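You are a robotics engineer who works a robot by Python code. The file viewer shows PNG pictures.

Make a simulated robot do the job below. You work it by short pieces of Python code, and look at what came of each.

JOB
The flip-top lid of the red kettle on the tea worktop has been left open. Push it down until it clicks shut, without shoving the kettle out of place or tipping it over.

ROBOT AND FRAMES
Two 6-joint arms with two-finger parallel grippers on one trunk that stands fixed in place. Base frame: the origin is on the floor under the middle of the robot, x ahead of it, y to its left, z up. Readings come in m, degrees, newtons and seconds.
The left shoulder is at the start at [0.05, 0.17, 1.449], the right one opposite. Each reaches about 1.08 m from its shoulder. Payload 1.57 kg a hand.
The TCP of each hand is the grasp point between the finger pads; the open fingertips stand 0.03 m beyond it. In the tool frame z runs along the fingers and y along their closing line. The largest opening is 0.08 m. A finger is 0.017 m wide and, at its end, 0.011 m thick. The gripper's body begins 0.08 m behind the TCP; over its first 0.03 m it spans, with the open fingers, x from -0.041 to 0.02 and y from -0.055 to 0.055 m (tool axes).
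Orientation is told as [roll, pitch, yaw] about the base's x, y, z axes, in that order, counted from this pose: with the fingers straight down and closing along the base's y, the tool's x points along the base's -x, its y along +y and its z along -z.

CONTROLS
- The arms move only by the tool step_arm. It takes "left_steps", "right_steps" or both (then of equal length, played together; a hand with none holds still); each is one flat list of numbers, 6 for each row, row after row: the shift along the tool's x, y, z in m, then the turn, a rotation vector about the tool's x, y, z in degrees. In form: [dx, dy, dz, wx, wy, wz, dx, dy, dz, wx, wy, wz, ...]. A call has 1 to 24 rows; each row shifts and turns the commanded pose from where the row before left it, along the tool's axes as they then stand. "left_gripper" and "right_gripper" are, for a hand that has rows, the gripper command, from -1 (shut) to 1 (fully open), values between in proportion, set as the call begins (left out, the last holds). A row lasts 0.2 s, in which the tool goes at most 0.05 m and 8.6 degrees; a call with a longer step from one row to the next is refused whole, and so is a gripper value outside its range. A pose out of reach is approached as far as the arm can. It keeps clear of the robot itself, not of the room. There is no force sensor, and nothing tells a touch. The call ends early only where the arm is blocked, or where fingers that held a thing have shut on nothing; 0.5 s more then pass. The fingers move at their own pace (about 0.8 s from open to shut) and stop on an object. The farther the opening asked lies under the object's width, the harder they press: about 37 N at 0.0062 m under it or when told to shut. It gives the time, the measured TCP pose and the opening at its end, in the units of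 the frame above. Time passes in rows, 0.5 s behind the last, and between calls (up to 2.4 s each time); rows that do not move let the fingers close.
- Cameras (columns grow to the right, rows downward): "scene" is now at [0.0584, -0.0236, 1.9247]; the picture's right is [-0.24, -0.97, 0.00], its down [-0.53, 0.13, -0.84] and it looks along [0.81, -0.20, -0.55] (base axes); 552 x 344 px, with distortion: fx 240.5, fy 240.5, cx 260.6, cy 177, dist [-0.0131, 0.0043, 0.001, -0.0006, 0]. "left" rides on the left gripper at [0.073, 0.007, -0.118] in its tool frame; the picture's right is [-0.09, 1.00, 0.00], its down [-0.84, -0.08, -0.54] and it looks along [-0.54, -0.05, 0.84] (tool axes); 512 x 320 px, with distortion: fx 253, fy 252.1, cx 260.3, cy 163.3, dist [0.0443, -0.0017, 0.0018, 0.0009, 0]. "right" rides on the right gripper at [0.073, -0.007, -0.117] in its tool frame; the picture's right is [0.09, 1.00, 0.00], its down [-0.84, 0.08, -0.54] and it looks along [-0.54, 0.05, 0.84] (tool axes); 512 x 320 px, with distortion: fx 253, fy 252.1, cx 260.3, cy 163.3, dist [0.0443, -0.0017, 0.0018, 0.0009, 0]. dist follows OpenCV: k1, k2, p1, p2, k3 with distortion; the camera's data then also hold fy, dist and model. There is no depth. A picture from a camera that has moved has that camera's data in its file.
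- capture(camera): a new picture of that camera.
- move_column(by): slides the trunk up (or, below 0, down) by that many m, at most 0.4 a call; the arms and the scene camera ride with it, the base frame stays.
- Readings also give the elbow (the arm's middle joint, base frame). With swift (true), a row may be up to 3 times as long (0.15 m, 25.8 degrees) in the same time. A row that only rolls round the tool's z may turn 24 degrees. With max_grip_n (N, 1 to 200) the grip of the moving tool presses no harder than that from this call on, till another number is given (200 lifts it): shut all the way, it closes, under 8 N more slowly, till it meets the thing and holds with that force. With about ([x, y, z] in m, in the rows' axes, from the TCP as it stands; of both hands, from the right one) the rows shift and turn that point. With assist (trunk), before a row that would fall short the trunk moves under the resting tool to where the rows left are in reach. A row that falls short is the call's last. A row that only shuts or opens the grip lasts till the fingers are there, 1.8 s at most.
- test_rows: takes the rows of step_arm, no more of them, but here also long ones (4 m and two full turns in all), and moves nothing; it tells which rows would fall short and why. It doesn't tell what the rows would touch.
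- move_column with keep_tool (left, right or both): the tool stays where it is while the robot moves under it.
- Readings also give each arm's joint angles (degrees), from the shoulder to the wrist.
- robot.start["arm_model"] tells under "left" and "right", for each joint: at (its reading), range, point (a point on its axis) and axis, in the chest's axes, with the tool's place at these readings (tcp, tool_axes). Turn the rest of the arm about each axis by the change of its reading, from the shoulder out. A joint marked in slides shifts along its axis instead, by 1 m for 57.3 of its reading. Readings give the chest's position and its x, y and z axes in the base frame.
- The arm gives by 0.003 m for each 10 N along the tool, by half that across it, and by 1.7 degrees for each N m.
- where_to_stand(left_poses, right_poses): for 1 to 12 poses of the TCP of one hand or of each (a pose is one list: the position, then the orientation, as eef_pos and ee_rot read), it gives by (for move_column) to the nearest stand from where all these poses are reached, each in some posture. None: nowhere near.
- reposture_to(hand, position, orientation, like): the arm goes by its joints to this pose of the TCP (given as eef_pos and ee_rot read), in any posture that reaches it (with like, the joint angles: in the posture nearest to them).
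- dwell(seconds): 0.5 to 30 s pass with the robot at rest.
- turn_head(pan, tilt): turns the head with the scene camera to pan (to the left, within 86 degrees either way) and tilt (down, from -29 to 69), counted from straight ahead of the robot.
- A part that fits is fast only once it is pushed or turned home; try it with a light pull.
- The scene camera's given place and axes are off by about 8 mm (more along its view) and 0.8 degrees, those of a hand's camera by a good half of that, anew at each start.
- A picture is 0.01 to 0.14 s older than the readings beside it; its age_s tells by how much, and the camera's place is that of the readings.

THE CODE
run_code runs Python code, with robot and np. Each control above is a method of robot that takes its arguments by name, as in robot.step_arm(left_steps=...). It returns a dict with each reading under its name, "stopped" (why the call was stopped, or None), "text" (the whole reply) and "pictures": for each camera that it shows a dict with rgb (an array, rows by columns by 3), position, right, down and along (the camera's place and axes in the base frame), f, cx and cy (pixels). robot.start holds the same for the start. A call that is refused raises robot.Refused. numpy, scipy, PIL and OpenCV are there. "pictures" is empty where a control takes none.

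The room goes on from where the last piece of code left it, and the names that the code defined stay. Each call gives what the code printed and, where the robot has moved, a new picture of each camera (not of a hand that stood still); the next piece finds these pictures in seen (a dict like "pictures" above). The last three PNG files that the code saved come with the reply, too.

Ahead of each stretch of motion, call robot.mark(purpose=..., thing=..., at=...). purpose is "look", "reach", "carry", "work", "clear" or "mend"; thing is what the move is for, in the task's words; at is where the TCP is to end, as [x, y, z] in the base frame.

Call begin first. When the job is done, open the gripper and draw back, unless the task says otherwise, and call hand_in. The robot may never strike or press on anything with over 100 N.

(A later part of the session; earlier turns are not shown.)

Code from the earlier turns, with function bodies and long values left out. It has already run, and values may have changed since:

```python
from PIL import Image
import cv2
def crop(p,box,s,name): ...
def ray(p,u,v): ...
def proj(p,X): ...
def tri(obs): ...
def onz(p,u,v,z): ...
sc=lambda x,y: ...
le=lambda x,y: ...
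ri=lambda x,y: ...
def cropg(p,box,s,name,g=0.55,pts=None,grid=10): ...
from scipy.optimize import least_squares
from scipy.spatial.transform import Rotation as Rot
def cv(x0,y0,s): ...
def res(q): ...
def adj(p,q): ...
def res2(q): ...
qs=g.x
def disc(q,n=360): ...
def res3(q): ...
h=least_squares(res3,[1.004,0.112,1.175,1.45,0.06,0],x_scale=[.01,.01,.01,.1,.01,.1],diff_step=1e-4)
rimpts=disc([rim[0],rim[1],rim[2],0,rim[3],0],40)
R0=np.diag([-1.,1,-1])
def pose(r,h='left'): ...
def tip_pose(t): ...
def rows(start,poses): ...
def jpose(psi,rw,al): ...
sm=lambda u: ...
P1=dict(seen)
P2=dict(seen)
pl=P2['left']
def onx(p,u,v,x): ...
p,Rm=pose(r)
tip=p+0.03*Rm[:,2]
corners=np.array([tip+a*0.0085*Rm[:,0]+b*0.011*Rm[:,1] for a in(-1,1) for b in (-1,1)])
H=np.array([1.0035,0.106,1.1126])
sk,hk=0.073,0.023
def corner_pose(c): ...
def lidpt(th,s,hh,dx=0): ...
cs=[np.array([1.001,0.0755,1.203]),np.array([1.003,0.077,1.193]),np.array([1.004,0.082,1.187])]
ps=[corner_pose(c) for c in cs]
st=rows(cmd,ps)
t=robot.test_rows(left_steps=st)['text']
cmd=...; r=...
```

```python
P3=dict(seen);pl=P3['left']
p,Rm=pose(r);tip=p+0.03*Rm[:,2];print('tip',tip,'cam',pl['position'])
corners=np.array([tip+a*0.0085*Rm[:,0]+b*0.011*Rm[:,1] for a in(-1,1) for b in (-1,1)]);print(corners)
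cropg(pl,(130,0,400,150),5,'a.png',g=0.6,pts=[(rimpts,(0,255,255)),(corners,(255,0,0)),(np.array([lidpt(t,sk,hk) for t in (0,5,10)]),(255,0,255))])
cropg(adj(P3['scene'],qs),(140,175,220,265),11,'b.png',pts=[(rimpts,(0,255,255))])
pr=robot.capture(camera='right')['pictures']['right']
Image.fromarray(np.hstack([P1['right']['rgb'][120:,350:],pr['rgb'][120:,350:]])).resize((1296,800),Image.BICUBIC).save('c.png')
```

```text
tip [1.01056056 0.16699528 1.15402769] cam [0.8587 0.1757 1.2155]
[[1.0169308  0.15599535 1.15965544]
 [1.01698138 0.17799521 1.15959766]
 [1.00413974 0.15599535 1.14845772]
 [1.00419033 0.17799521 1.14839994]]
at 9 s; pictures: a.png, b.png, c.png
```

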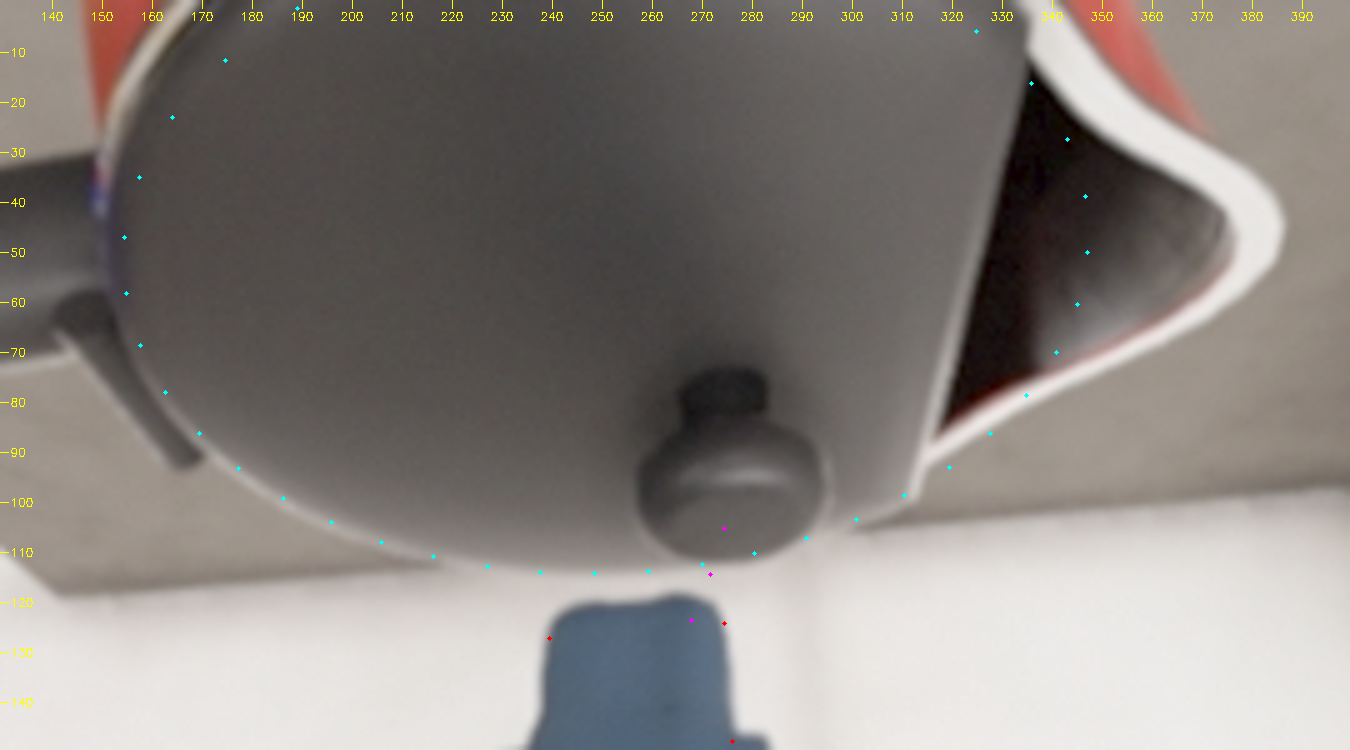

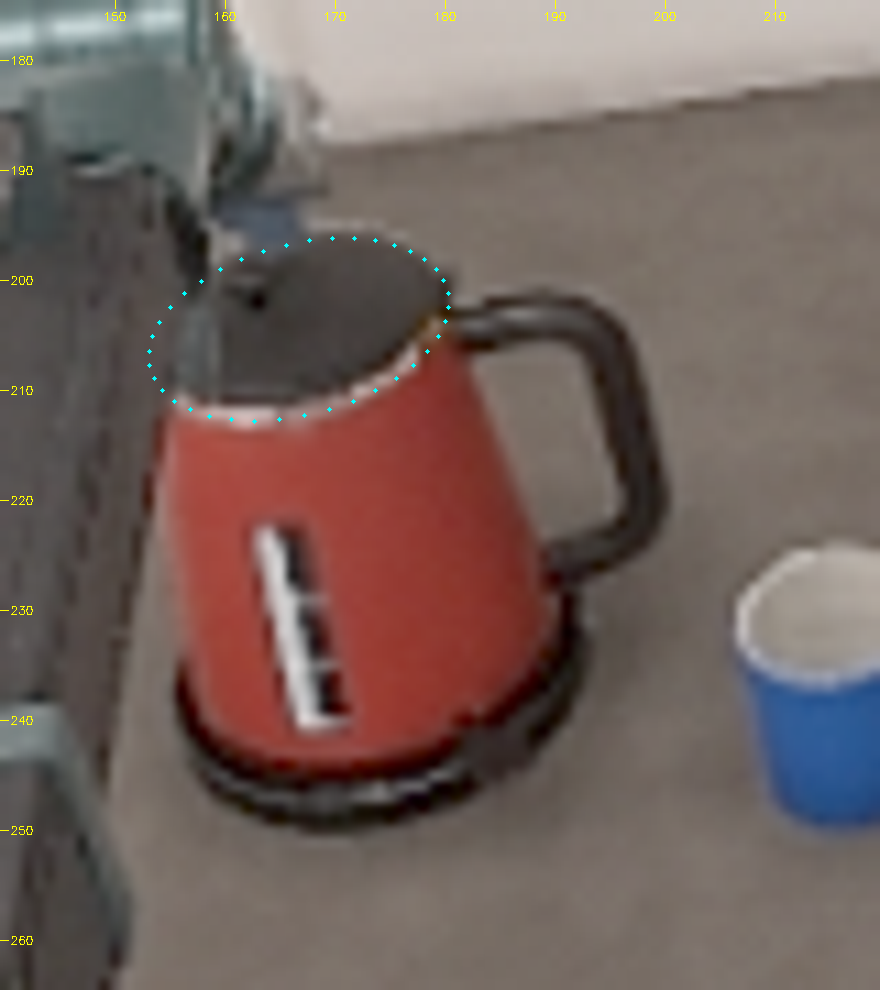

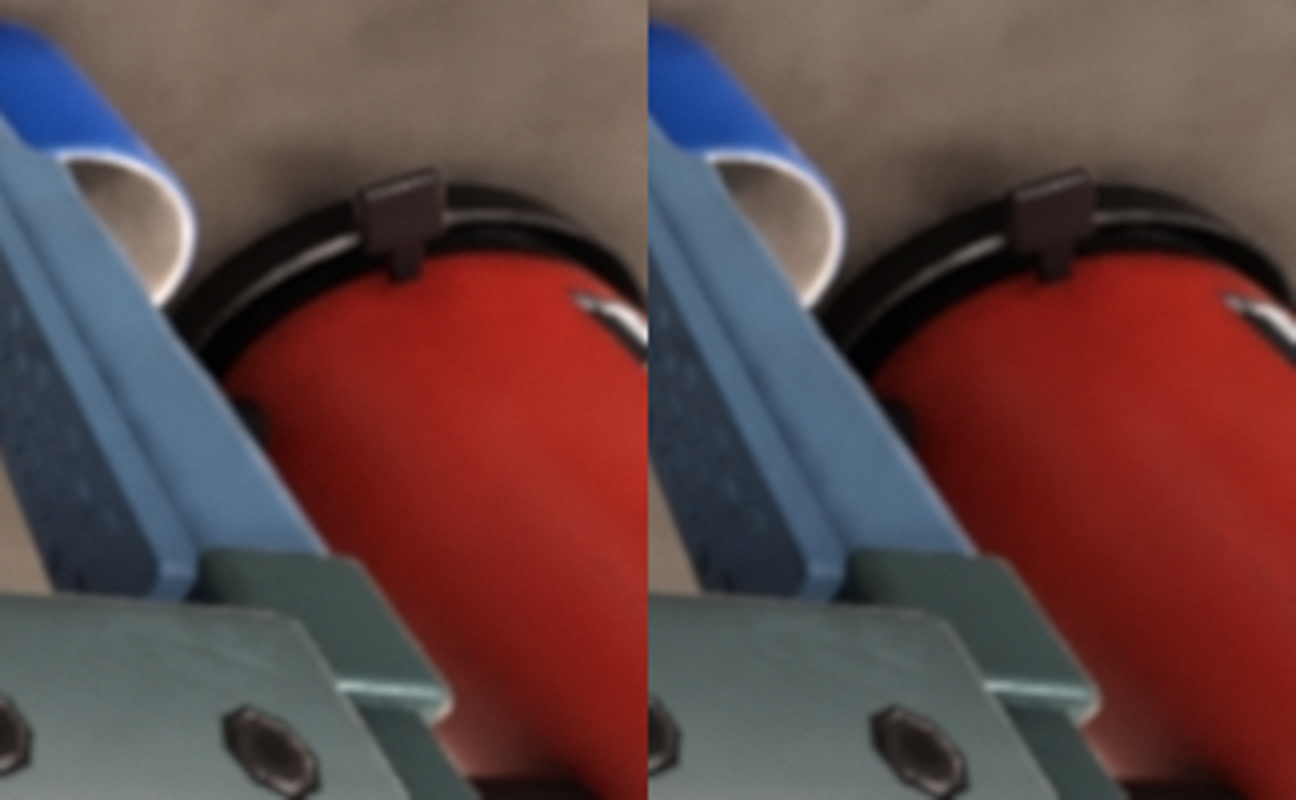

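```python
cs=[np.array([1.003,0.185,1.1455]),np.array([1.002,0.189,1.142])]+[np.array([1.002,0.1895,z]) for z in (1.138,1.135,1.132,1.129)]
ps=[corner_pose(c) for c in cs]
st=rows(cmd,ps);t=robot.test_rows(left_steps=st)['text'];print(t)
if 'every row is in reach' in t:
    robot.mark(purpose="work",thing="lid of the red kettle",at=[float(x) for x in ps[-1][0]])
    r=robot.step_arm(left_steps=st);print(r['text']);cmd=ps[-1]
    print(cmd[0],Rot.from_matrix(cmd[1]@R0).as_euler('xyz',degrees=True))
    p,Rm=pose(r);print('edge',p+0.03*Rm[:,2]+0.0085*Rm[:,0])
    pl4=robot.capture(camera='left')['pictures']['left']
    cropg(pl4,(110,0,380,150),5,'a.png',g=0.6,pts=[(rimpts,(0,255,255)),(np.array([lidpt(t,sk,hk) for t in (0,5,10)]),(255,0,255))])
```

```text
every row is in reach
clock: 10.6
left_eef_pos: [0.9901, 0.1755, 1.1704]
left_ee_rot: [-0.2, -38.1, 0.6]
left_grip_width: 0.0027
left_joint angles: [0.5, 0.0, 11.2, 12.0, 0.3, -52.0, -0.1]
left_elbow: [0.7553, 0.1766, 1.3442]
right_eef_pos: [0.7912, -0.1703, 1.1227]
right_ee_rot: [0.0, 0.0, 0.0]
right_grip_width: 0.0801
right_joint angles: [0.0, 0.0, 8.6, 11.0, 0.0, -90.1, 0.0]
right_elbow: [0.6931, -0.1707, 1.3436]
left joints allow a turn about the tool's z of: [170.0, -170.0]
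trunk travel left (down, up): [-0.85, 0.12]
chest position: [-0.0017, -0.0014, 1.3428]
chest axes: [[1.0, -0.0001, 0.0009], [0.0001, 1.0, 0.0009], [-0.0009, -0.0009, 1.0]]
head pan, tilt: [-14.0, 33.0]
stopped in row 6 (left hand): the arm was blocked; the commanded pose is now the measured one
[0.99257062 0.17940541 1.15868899] [-4.96961669e-17 -3.36148975e+01  5.71705166e-01]
edge [1.00192246 0.17551908 1.14154729]
at 11 s; pictures: scene, right, left, a.png
```

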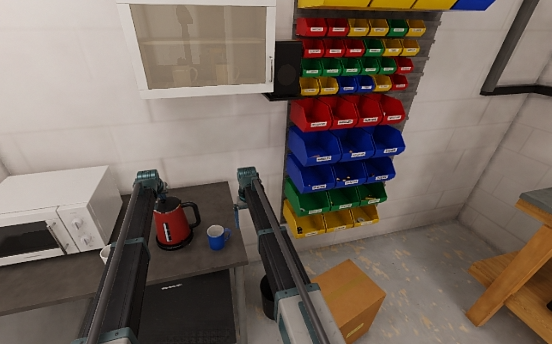

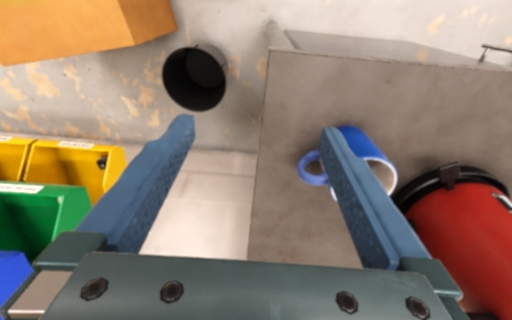

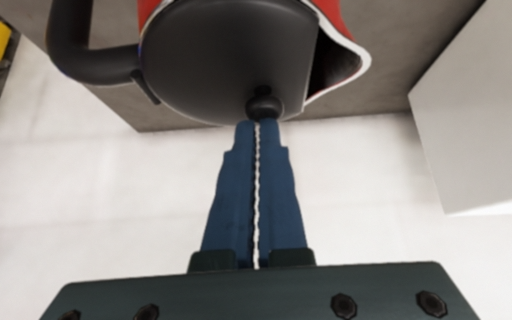

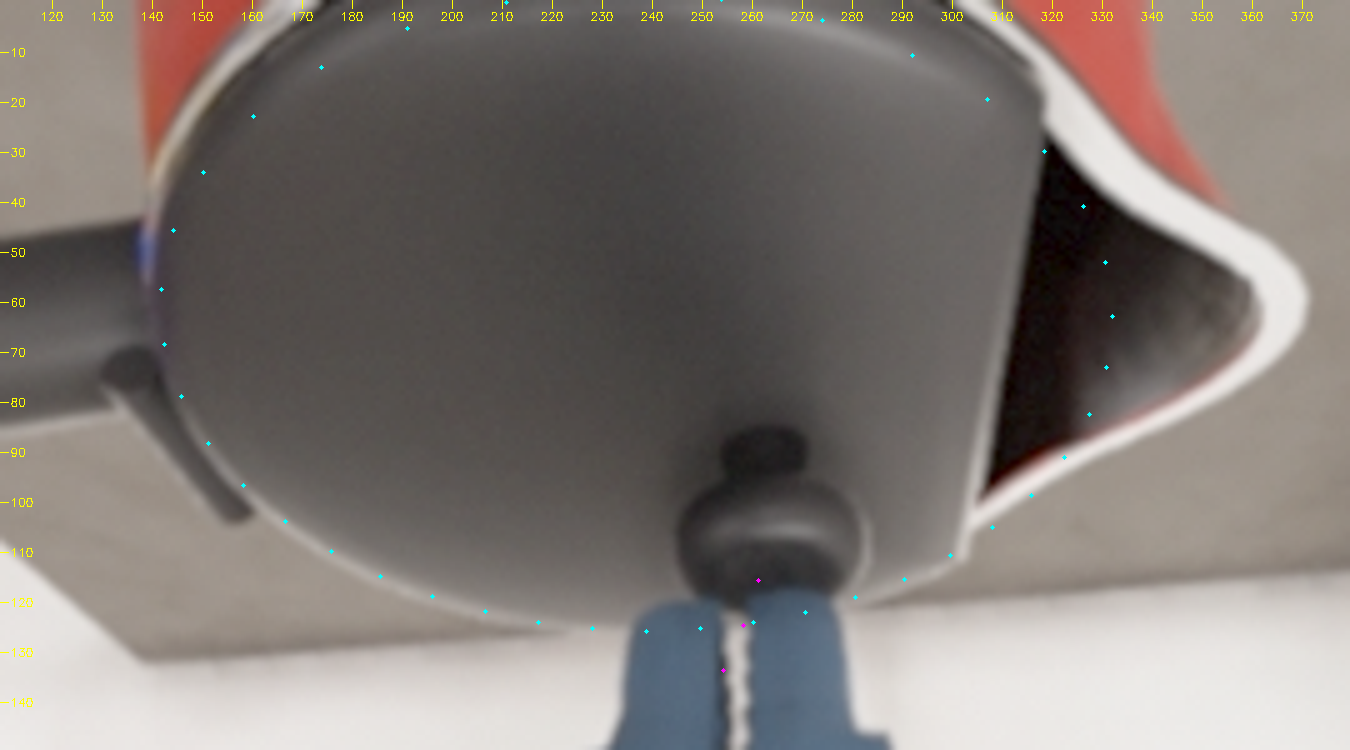

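```python
c=robot.capture(camera='left');print(c['text'])
ims=[c['pictures']['left']['rgb'].astype(float)]+[robot.capture(camera='left')['pictures']['left']['rgb'].astype(float) for _ in range(3)]
pl5=dict(c['pictures']['left']);pl5['rgb']=np.mean(ims,0)
print(pl4['position'],pl5['position'])
cropg(pl5,(230,0,380,130),8,'a.png',g=0.6)
cropg(pl5,(115,0,265,130),8,'b.png',g=0.6)
cropg(P2['left'],(280,0,400,130),8,'c.png',g=0.6)
```

```text
taken
[0.8612 0.1834 1.2183] [0.8612 0.1834 1.2183]
at 11 s; pictures: a.png, b.png, c.png
```

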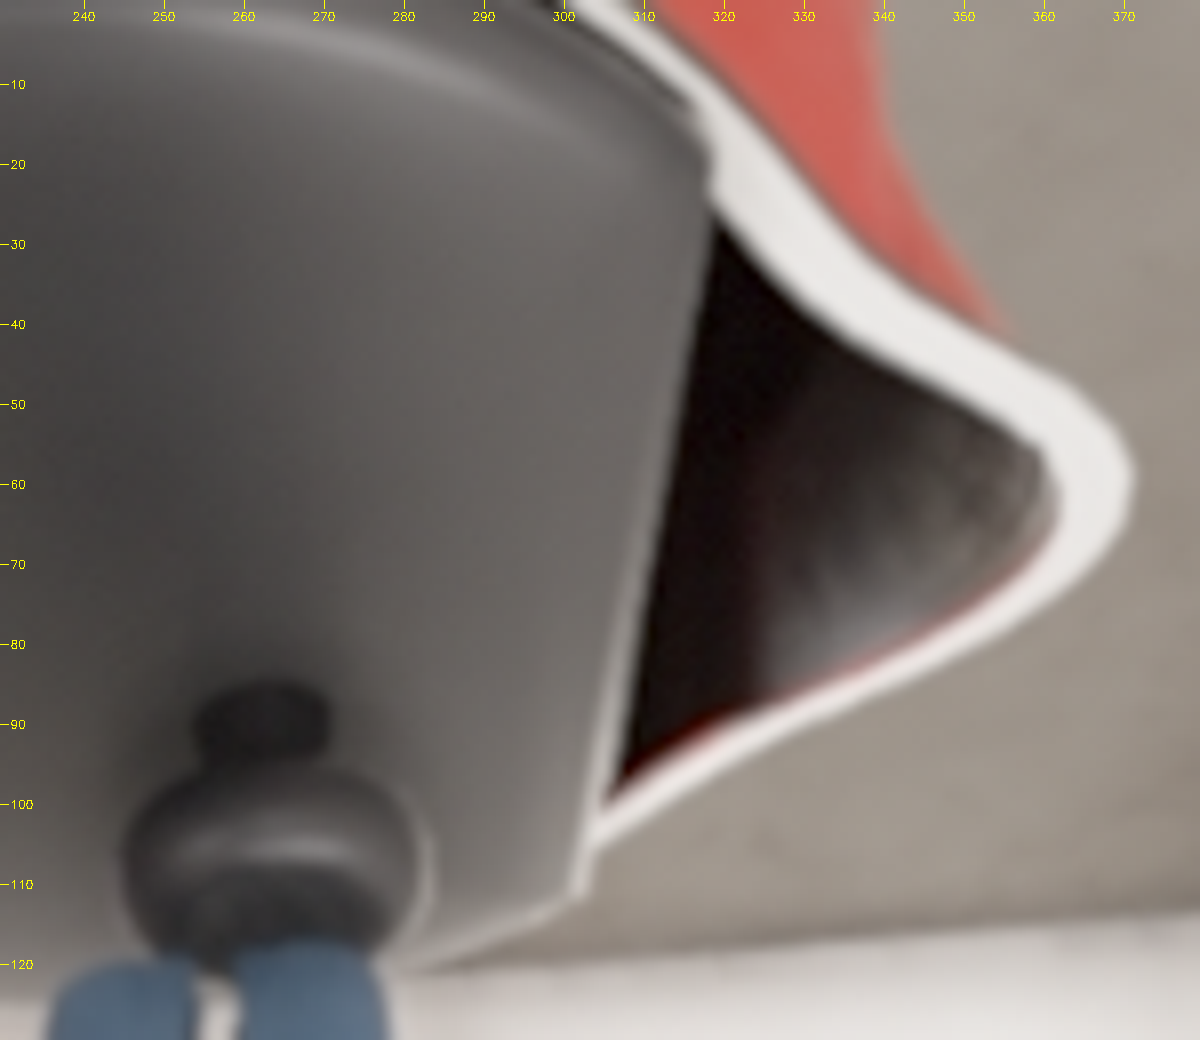

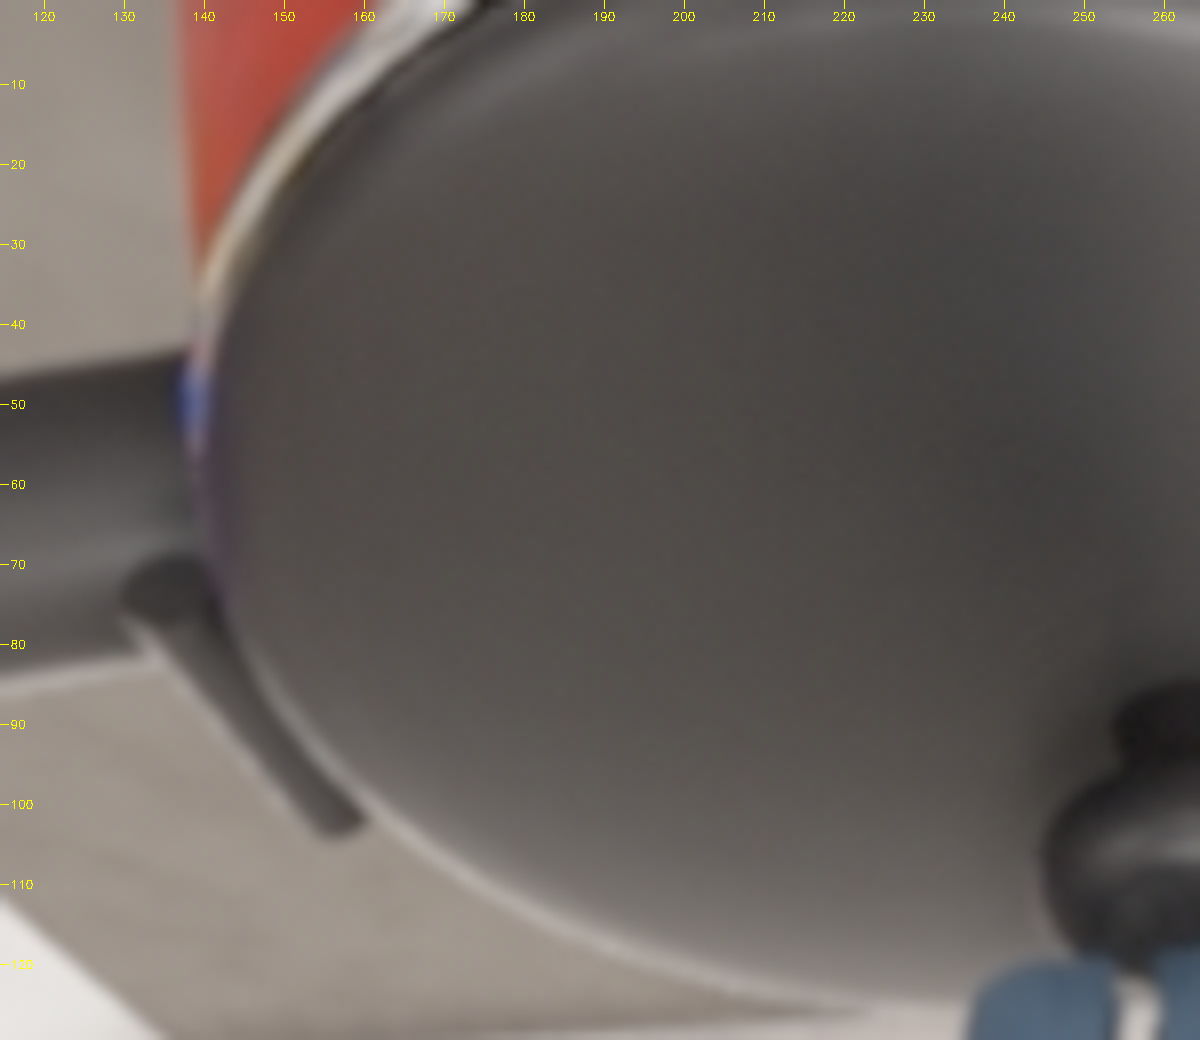

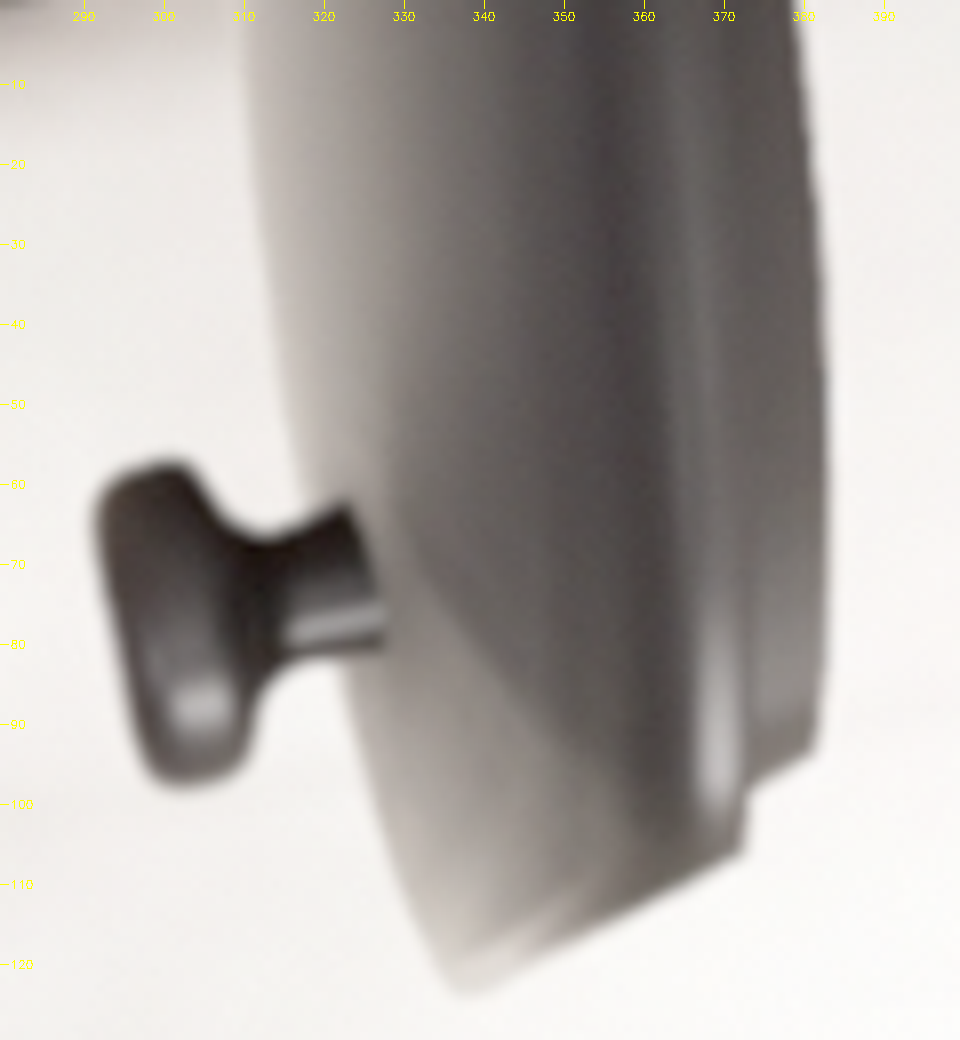

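```python
from scipy.ndimage import map_coordinates
# top view at the rim plane, before and after the press
def top(p,z=1.1095,n=640,w=0.2):
    g=np.linspace(-w/2,w/2,n);X,Y=np.meshgrid(g,g,indexing='ij')
    U=proj(p,np.stack([1.0-X.ravel(),0.17-Y.ravel(),np.full(n*n,z)],1)).astype(np.float32)
    return cv2.remap((255*(p['rgb']/255.)**.6).astype(np.uint8),U[:,0].reshape(n,n),U[:,1].reshape(n,n),cv2.INTER_CUBIC)
Image.fromarray(np.hstack([top(P3['left']),top(pl5)])).save('a.png')
A=cv(230,0,8);B=cv(115,0,8)
rim_out=[B(*a) for a in [(200,275),(238,185),(290,100),(340,42),(375,5)]]+[A(*a) for a in [(635,5),(690,48),(745,105)]]
lid_low=[B(*a) for a in [(222,290),(260,205),(315,130),(390,62),(465,8)]]+[A(*a) for a in [(570,5),(630,46),(690,97)]]
lid_far=[B(*a) for a in [(250,665),(320,760),(420,848),(540,918),(680,972),(820,998),(960,1008)]]+[A(*a) for a in [(460,955),(520,930),(570,905)]]
def circ(pts):
    Q=np.array([onz(pl5,u,v,1.1095)[:2] for u,v in pts]);return Q
Qo,Ql=circ(rim_out),circ(lid_low)
fo=least_squares(lambda q:np.linalg.norm(Qo-q[:2],axis=1)-q[2],[1,0.166,0.063]);print(fo.x,fo.fun.round(4))
print('lid edge radius',np.linalg.norm(Ql-fo.x[:2],axis=1).round(4),'at y',Ql[:,1].round(3))
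print('far',np.linalg.norm(circ(lid_far)-fo.x[:2],axis=1).round(4),circ(lid_far)[:,1].round(3))
ps_=robot.capture(camera='scene')['pictures']['scene']
cropg(ps_,(140,180,220,260),11,'b.png')
```

```text
[0.99334478 0.16804401 0.058365  ] [ 0.0001 -0.0002 -0.0001 -0.      0.0002 -0.0001  0.      0.0001]
lid edge radius [0.0571 0.0567 0.0564 0.056  0.0558 0.0562 0.0564 0.0565] at y [0.122 0.127 0.133 0.139 0.145 0.202 0.206 0.21 ]
far [0.0625 0.0646 0.0669 0.069  0.0708 0.0706 0.0703 0.0714 0.0706 0.0698] [0.106 0.105 0.108 0.114 0.125 0.138 0.153 0.2   0.206 0.211]
at 11 s; pictures: a.png, b.png
```

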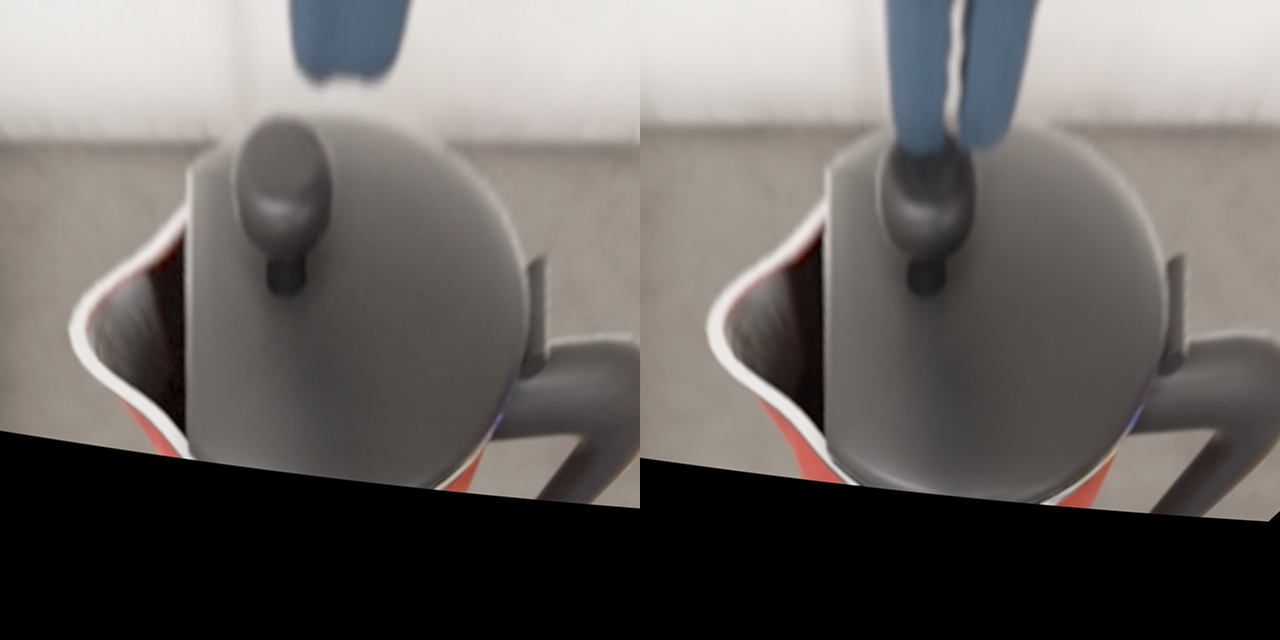

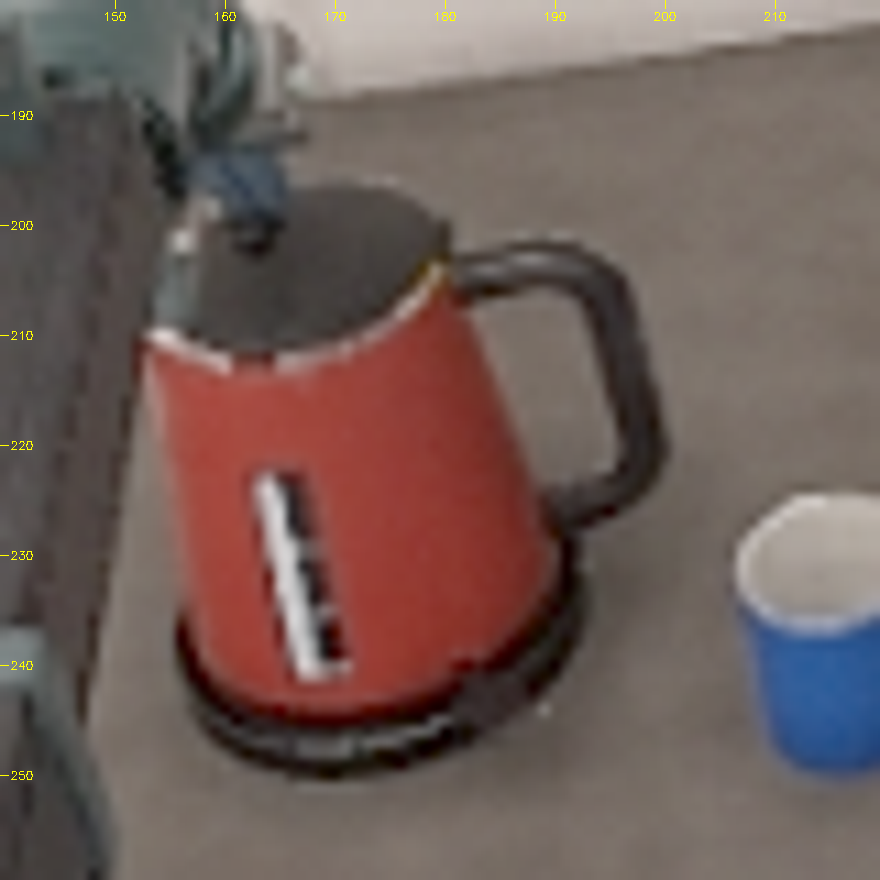

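```python
cmd=pose(r)
ps=[tip_pose(np.array(t)) for t in [(1.008,0.1755,1.155),(1.004,0.1755,1.167)]]
ps2=[tip_pose(np.array(t)) for t in [(0.992,0.175,1.174),(0.968,0.174,1.178),(0.936,0.173,1.178),(0.904,0.172,1.178),(0.88,0.171,1.178),(0.87,0.17,1.178)]]
t=robot.test_rows(left_steps=rows(cmd,ps+ps2))['text'];print(t)
if 'every row is in reach' in t:
    robot.mark(purpose="clear",thing="lid of the red kettle",at=[float(x) for x in ps2[-1][0]])
    r=robot.step_arm(left_steps=rows(cmd,ps));print(r['stopped'])
    if not r['stopped']:
        r=robot.step_arm(left_steps=rows(ps[-1],ps2),left_gripper=1)
    print(r['text'])
    pl6=robot.capture(camera='left')['pictures']['left']
    cropg(pl6,(150,20,370,180),6,'a.png',g=0.65)
    pr=robot.capture(camera='right')['pictures']['right']
    Image.fromarray(np.hstack([P1['right']['rgb'][120:,350:],pr['rgb'][120:,350:]])).resize((1296,800),Image.BICUBIC).save('c.png')
```

```text
every row is in reach
None
clock: 14.0
left_eef_pos: [0.8523, 0.1697, 1.1954]
left_ee_rot: [0.4, -47.9, 0.0]
left_grip_width: 0.0799
left_joint angles: [0.0, 0.0, 6.4, 7.2, -0.4, -42.0, 0.3]
left_elbow: [0.5874, 0.1702, 1.3467]
right_eef_pos: [0.7938, -0.1699, 1.123]
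right_ee_rot: [0.0, 0.1, 0.0]
right_grip_width: 0.0801
right_joint angles: [0.0, 0.0, 8.6, 11.0, 0.0, -90.0, 0.0]
right_elbow: [0.693, -0.1711, 1.3457]
left joints allow a turn about the tool's z of: [170.0, -170.0]
trunk travel left (down, up): [-0.85, 0.12]
chest position: [0.0021, 0.0, 1.3437]
chest axes: [[1.0, 0.0, -0.0017], [0.0, 1.0, 0.0], [0.0017, 0.0, 1.0]]
head pan, tilt: [-14.0, 33.0]
at 14 s; pictures: scene, left, a.png, c.png
```

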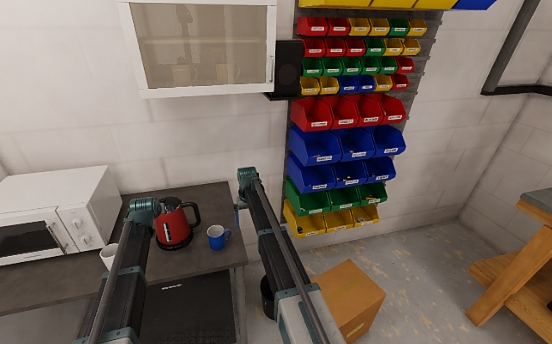

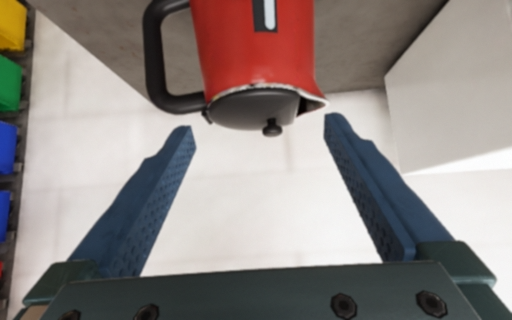

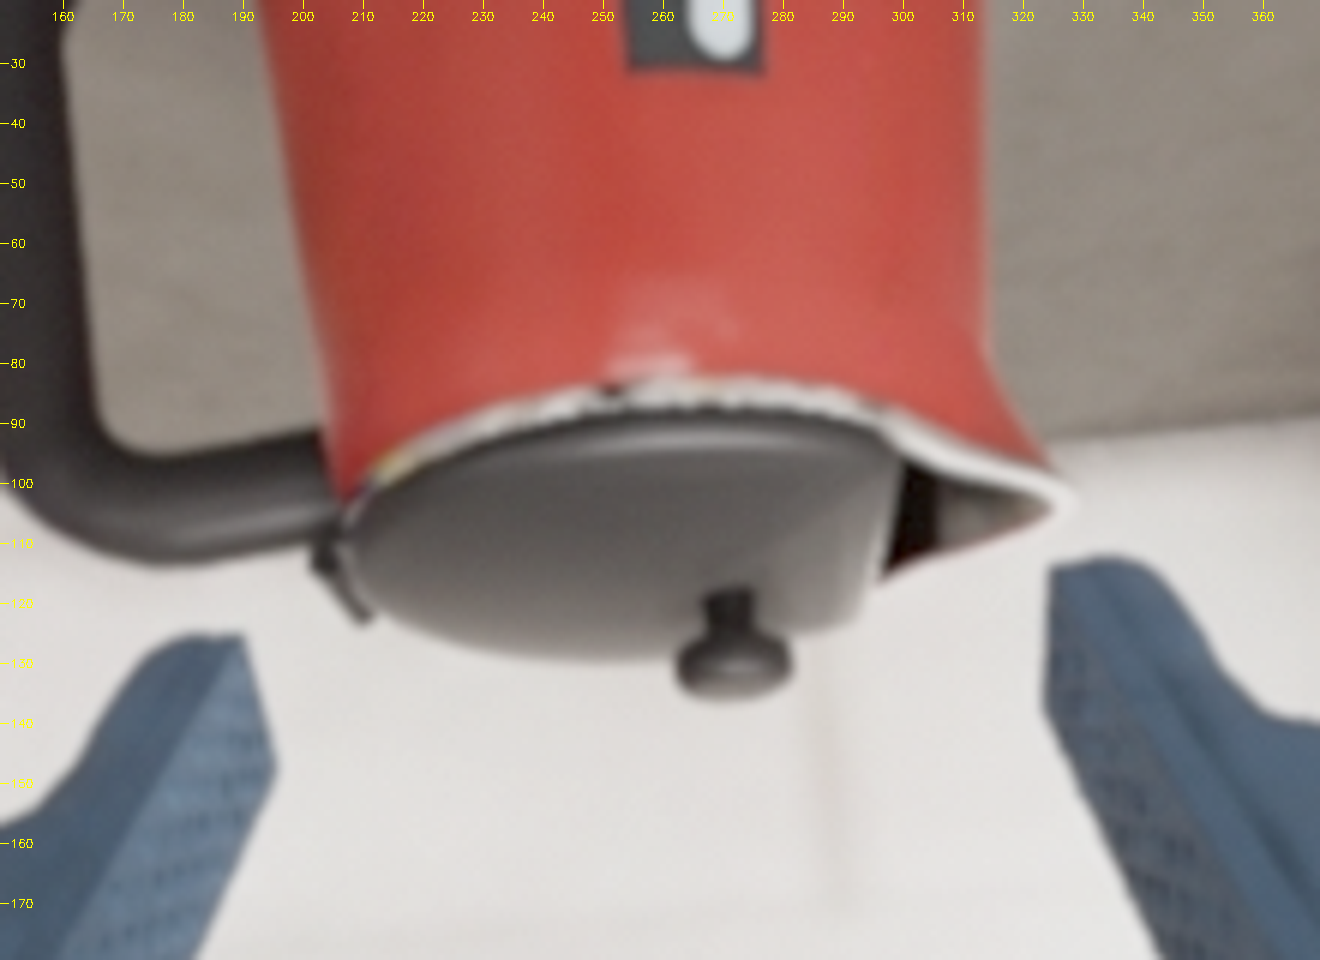

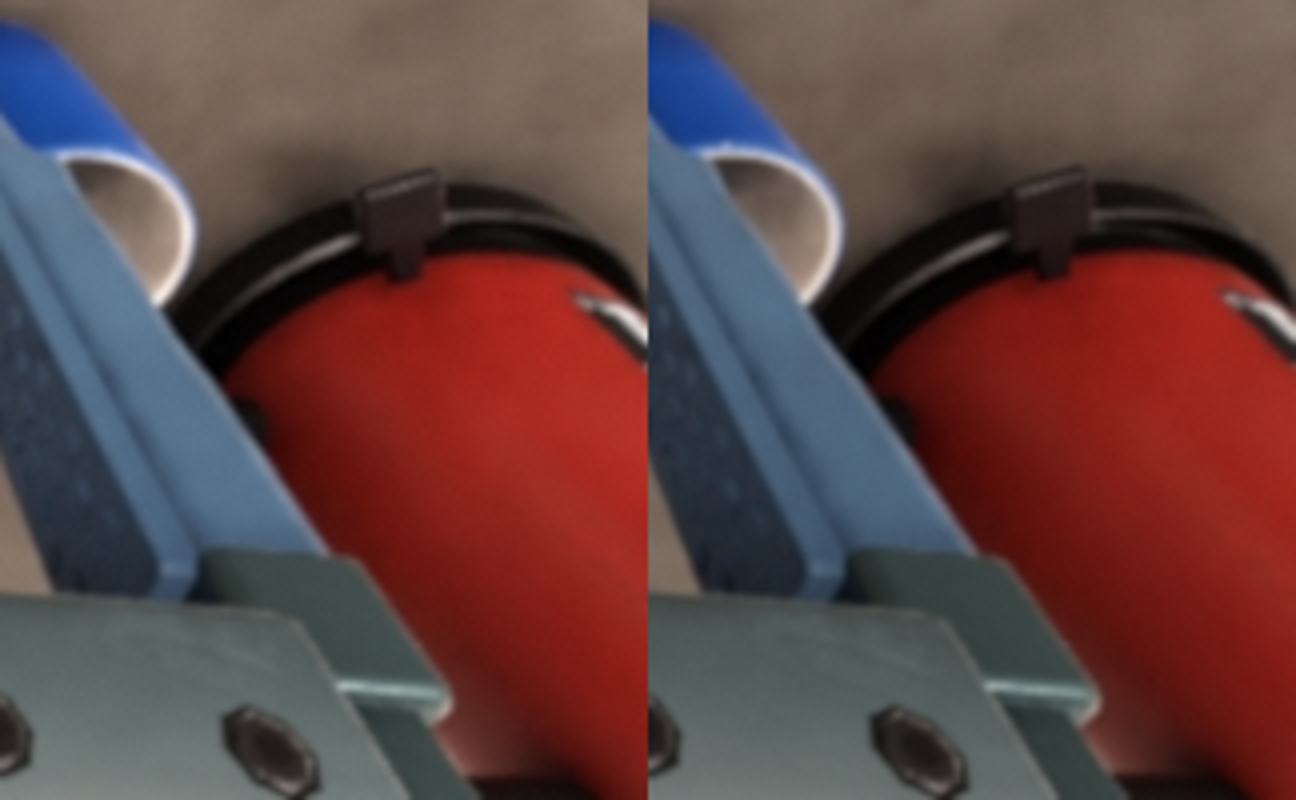

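Request:
hand_in()

```text
Handed in.
```

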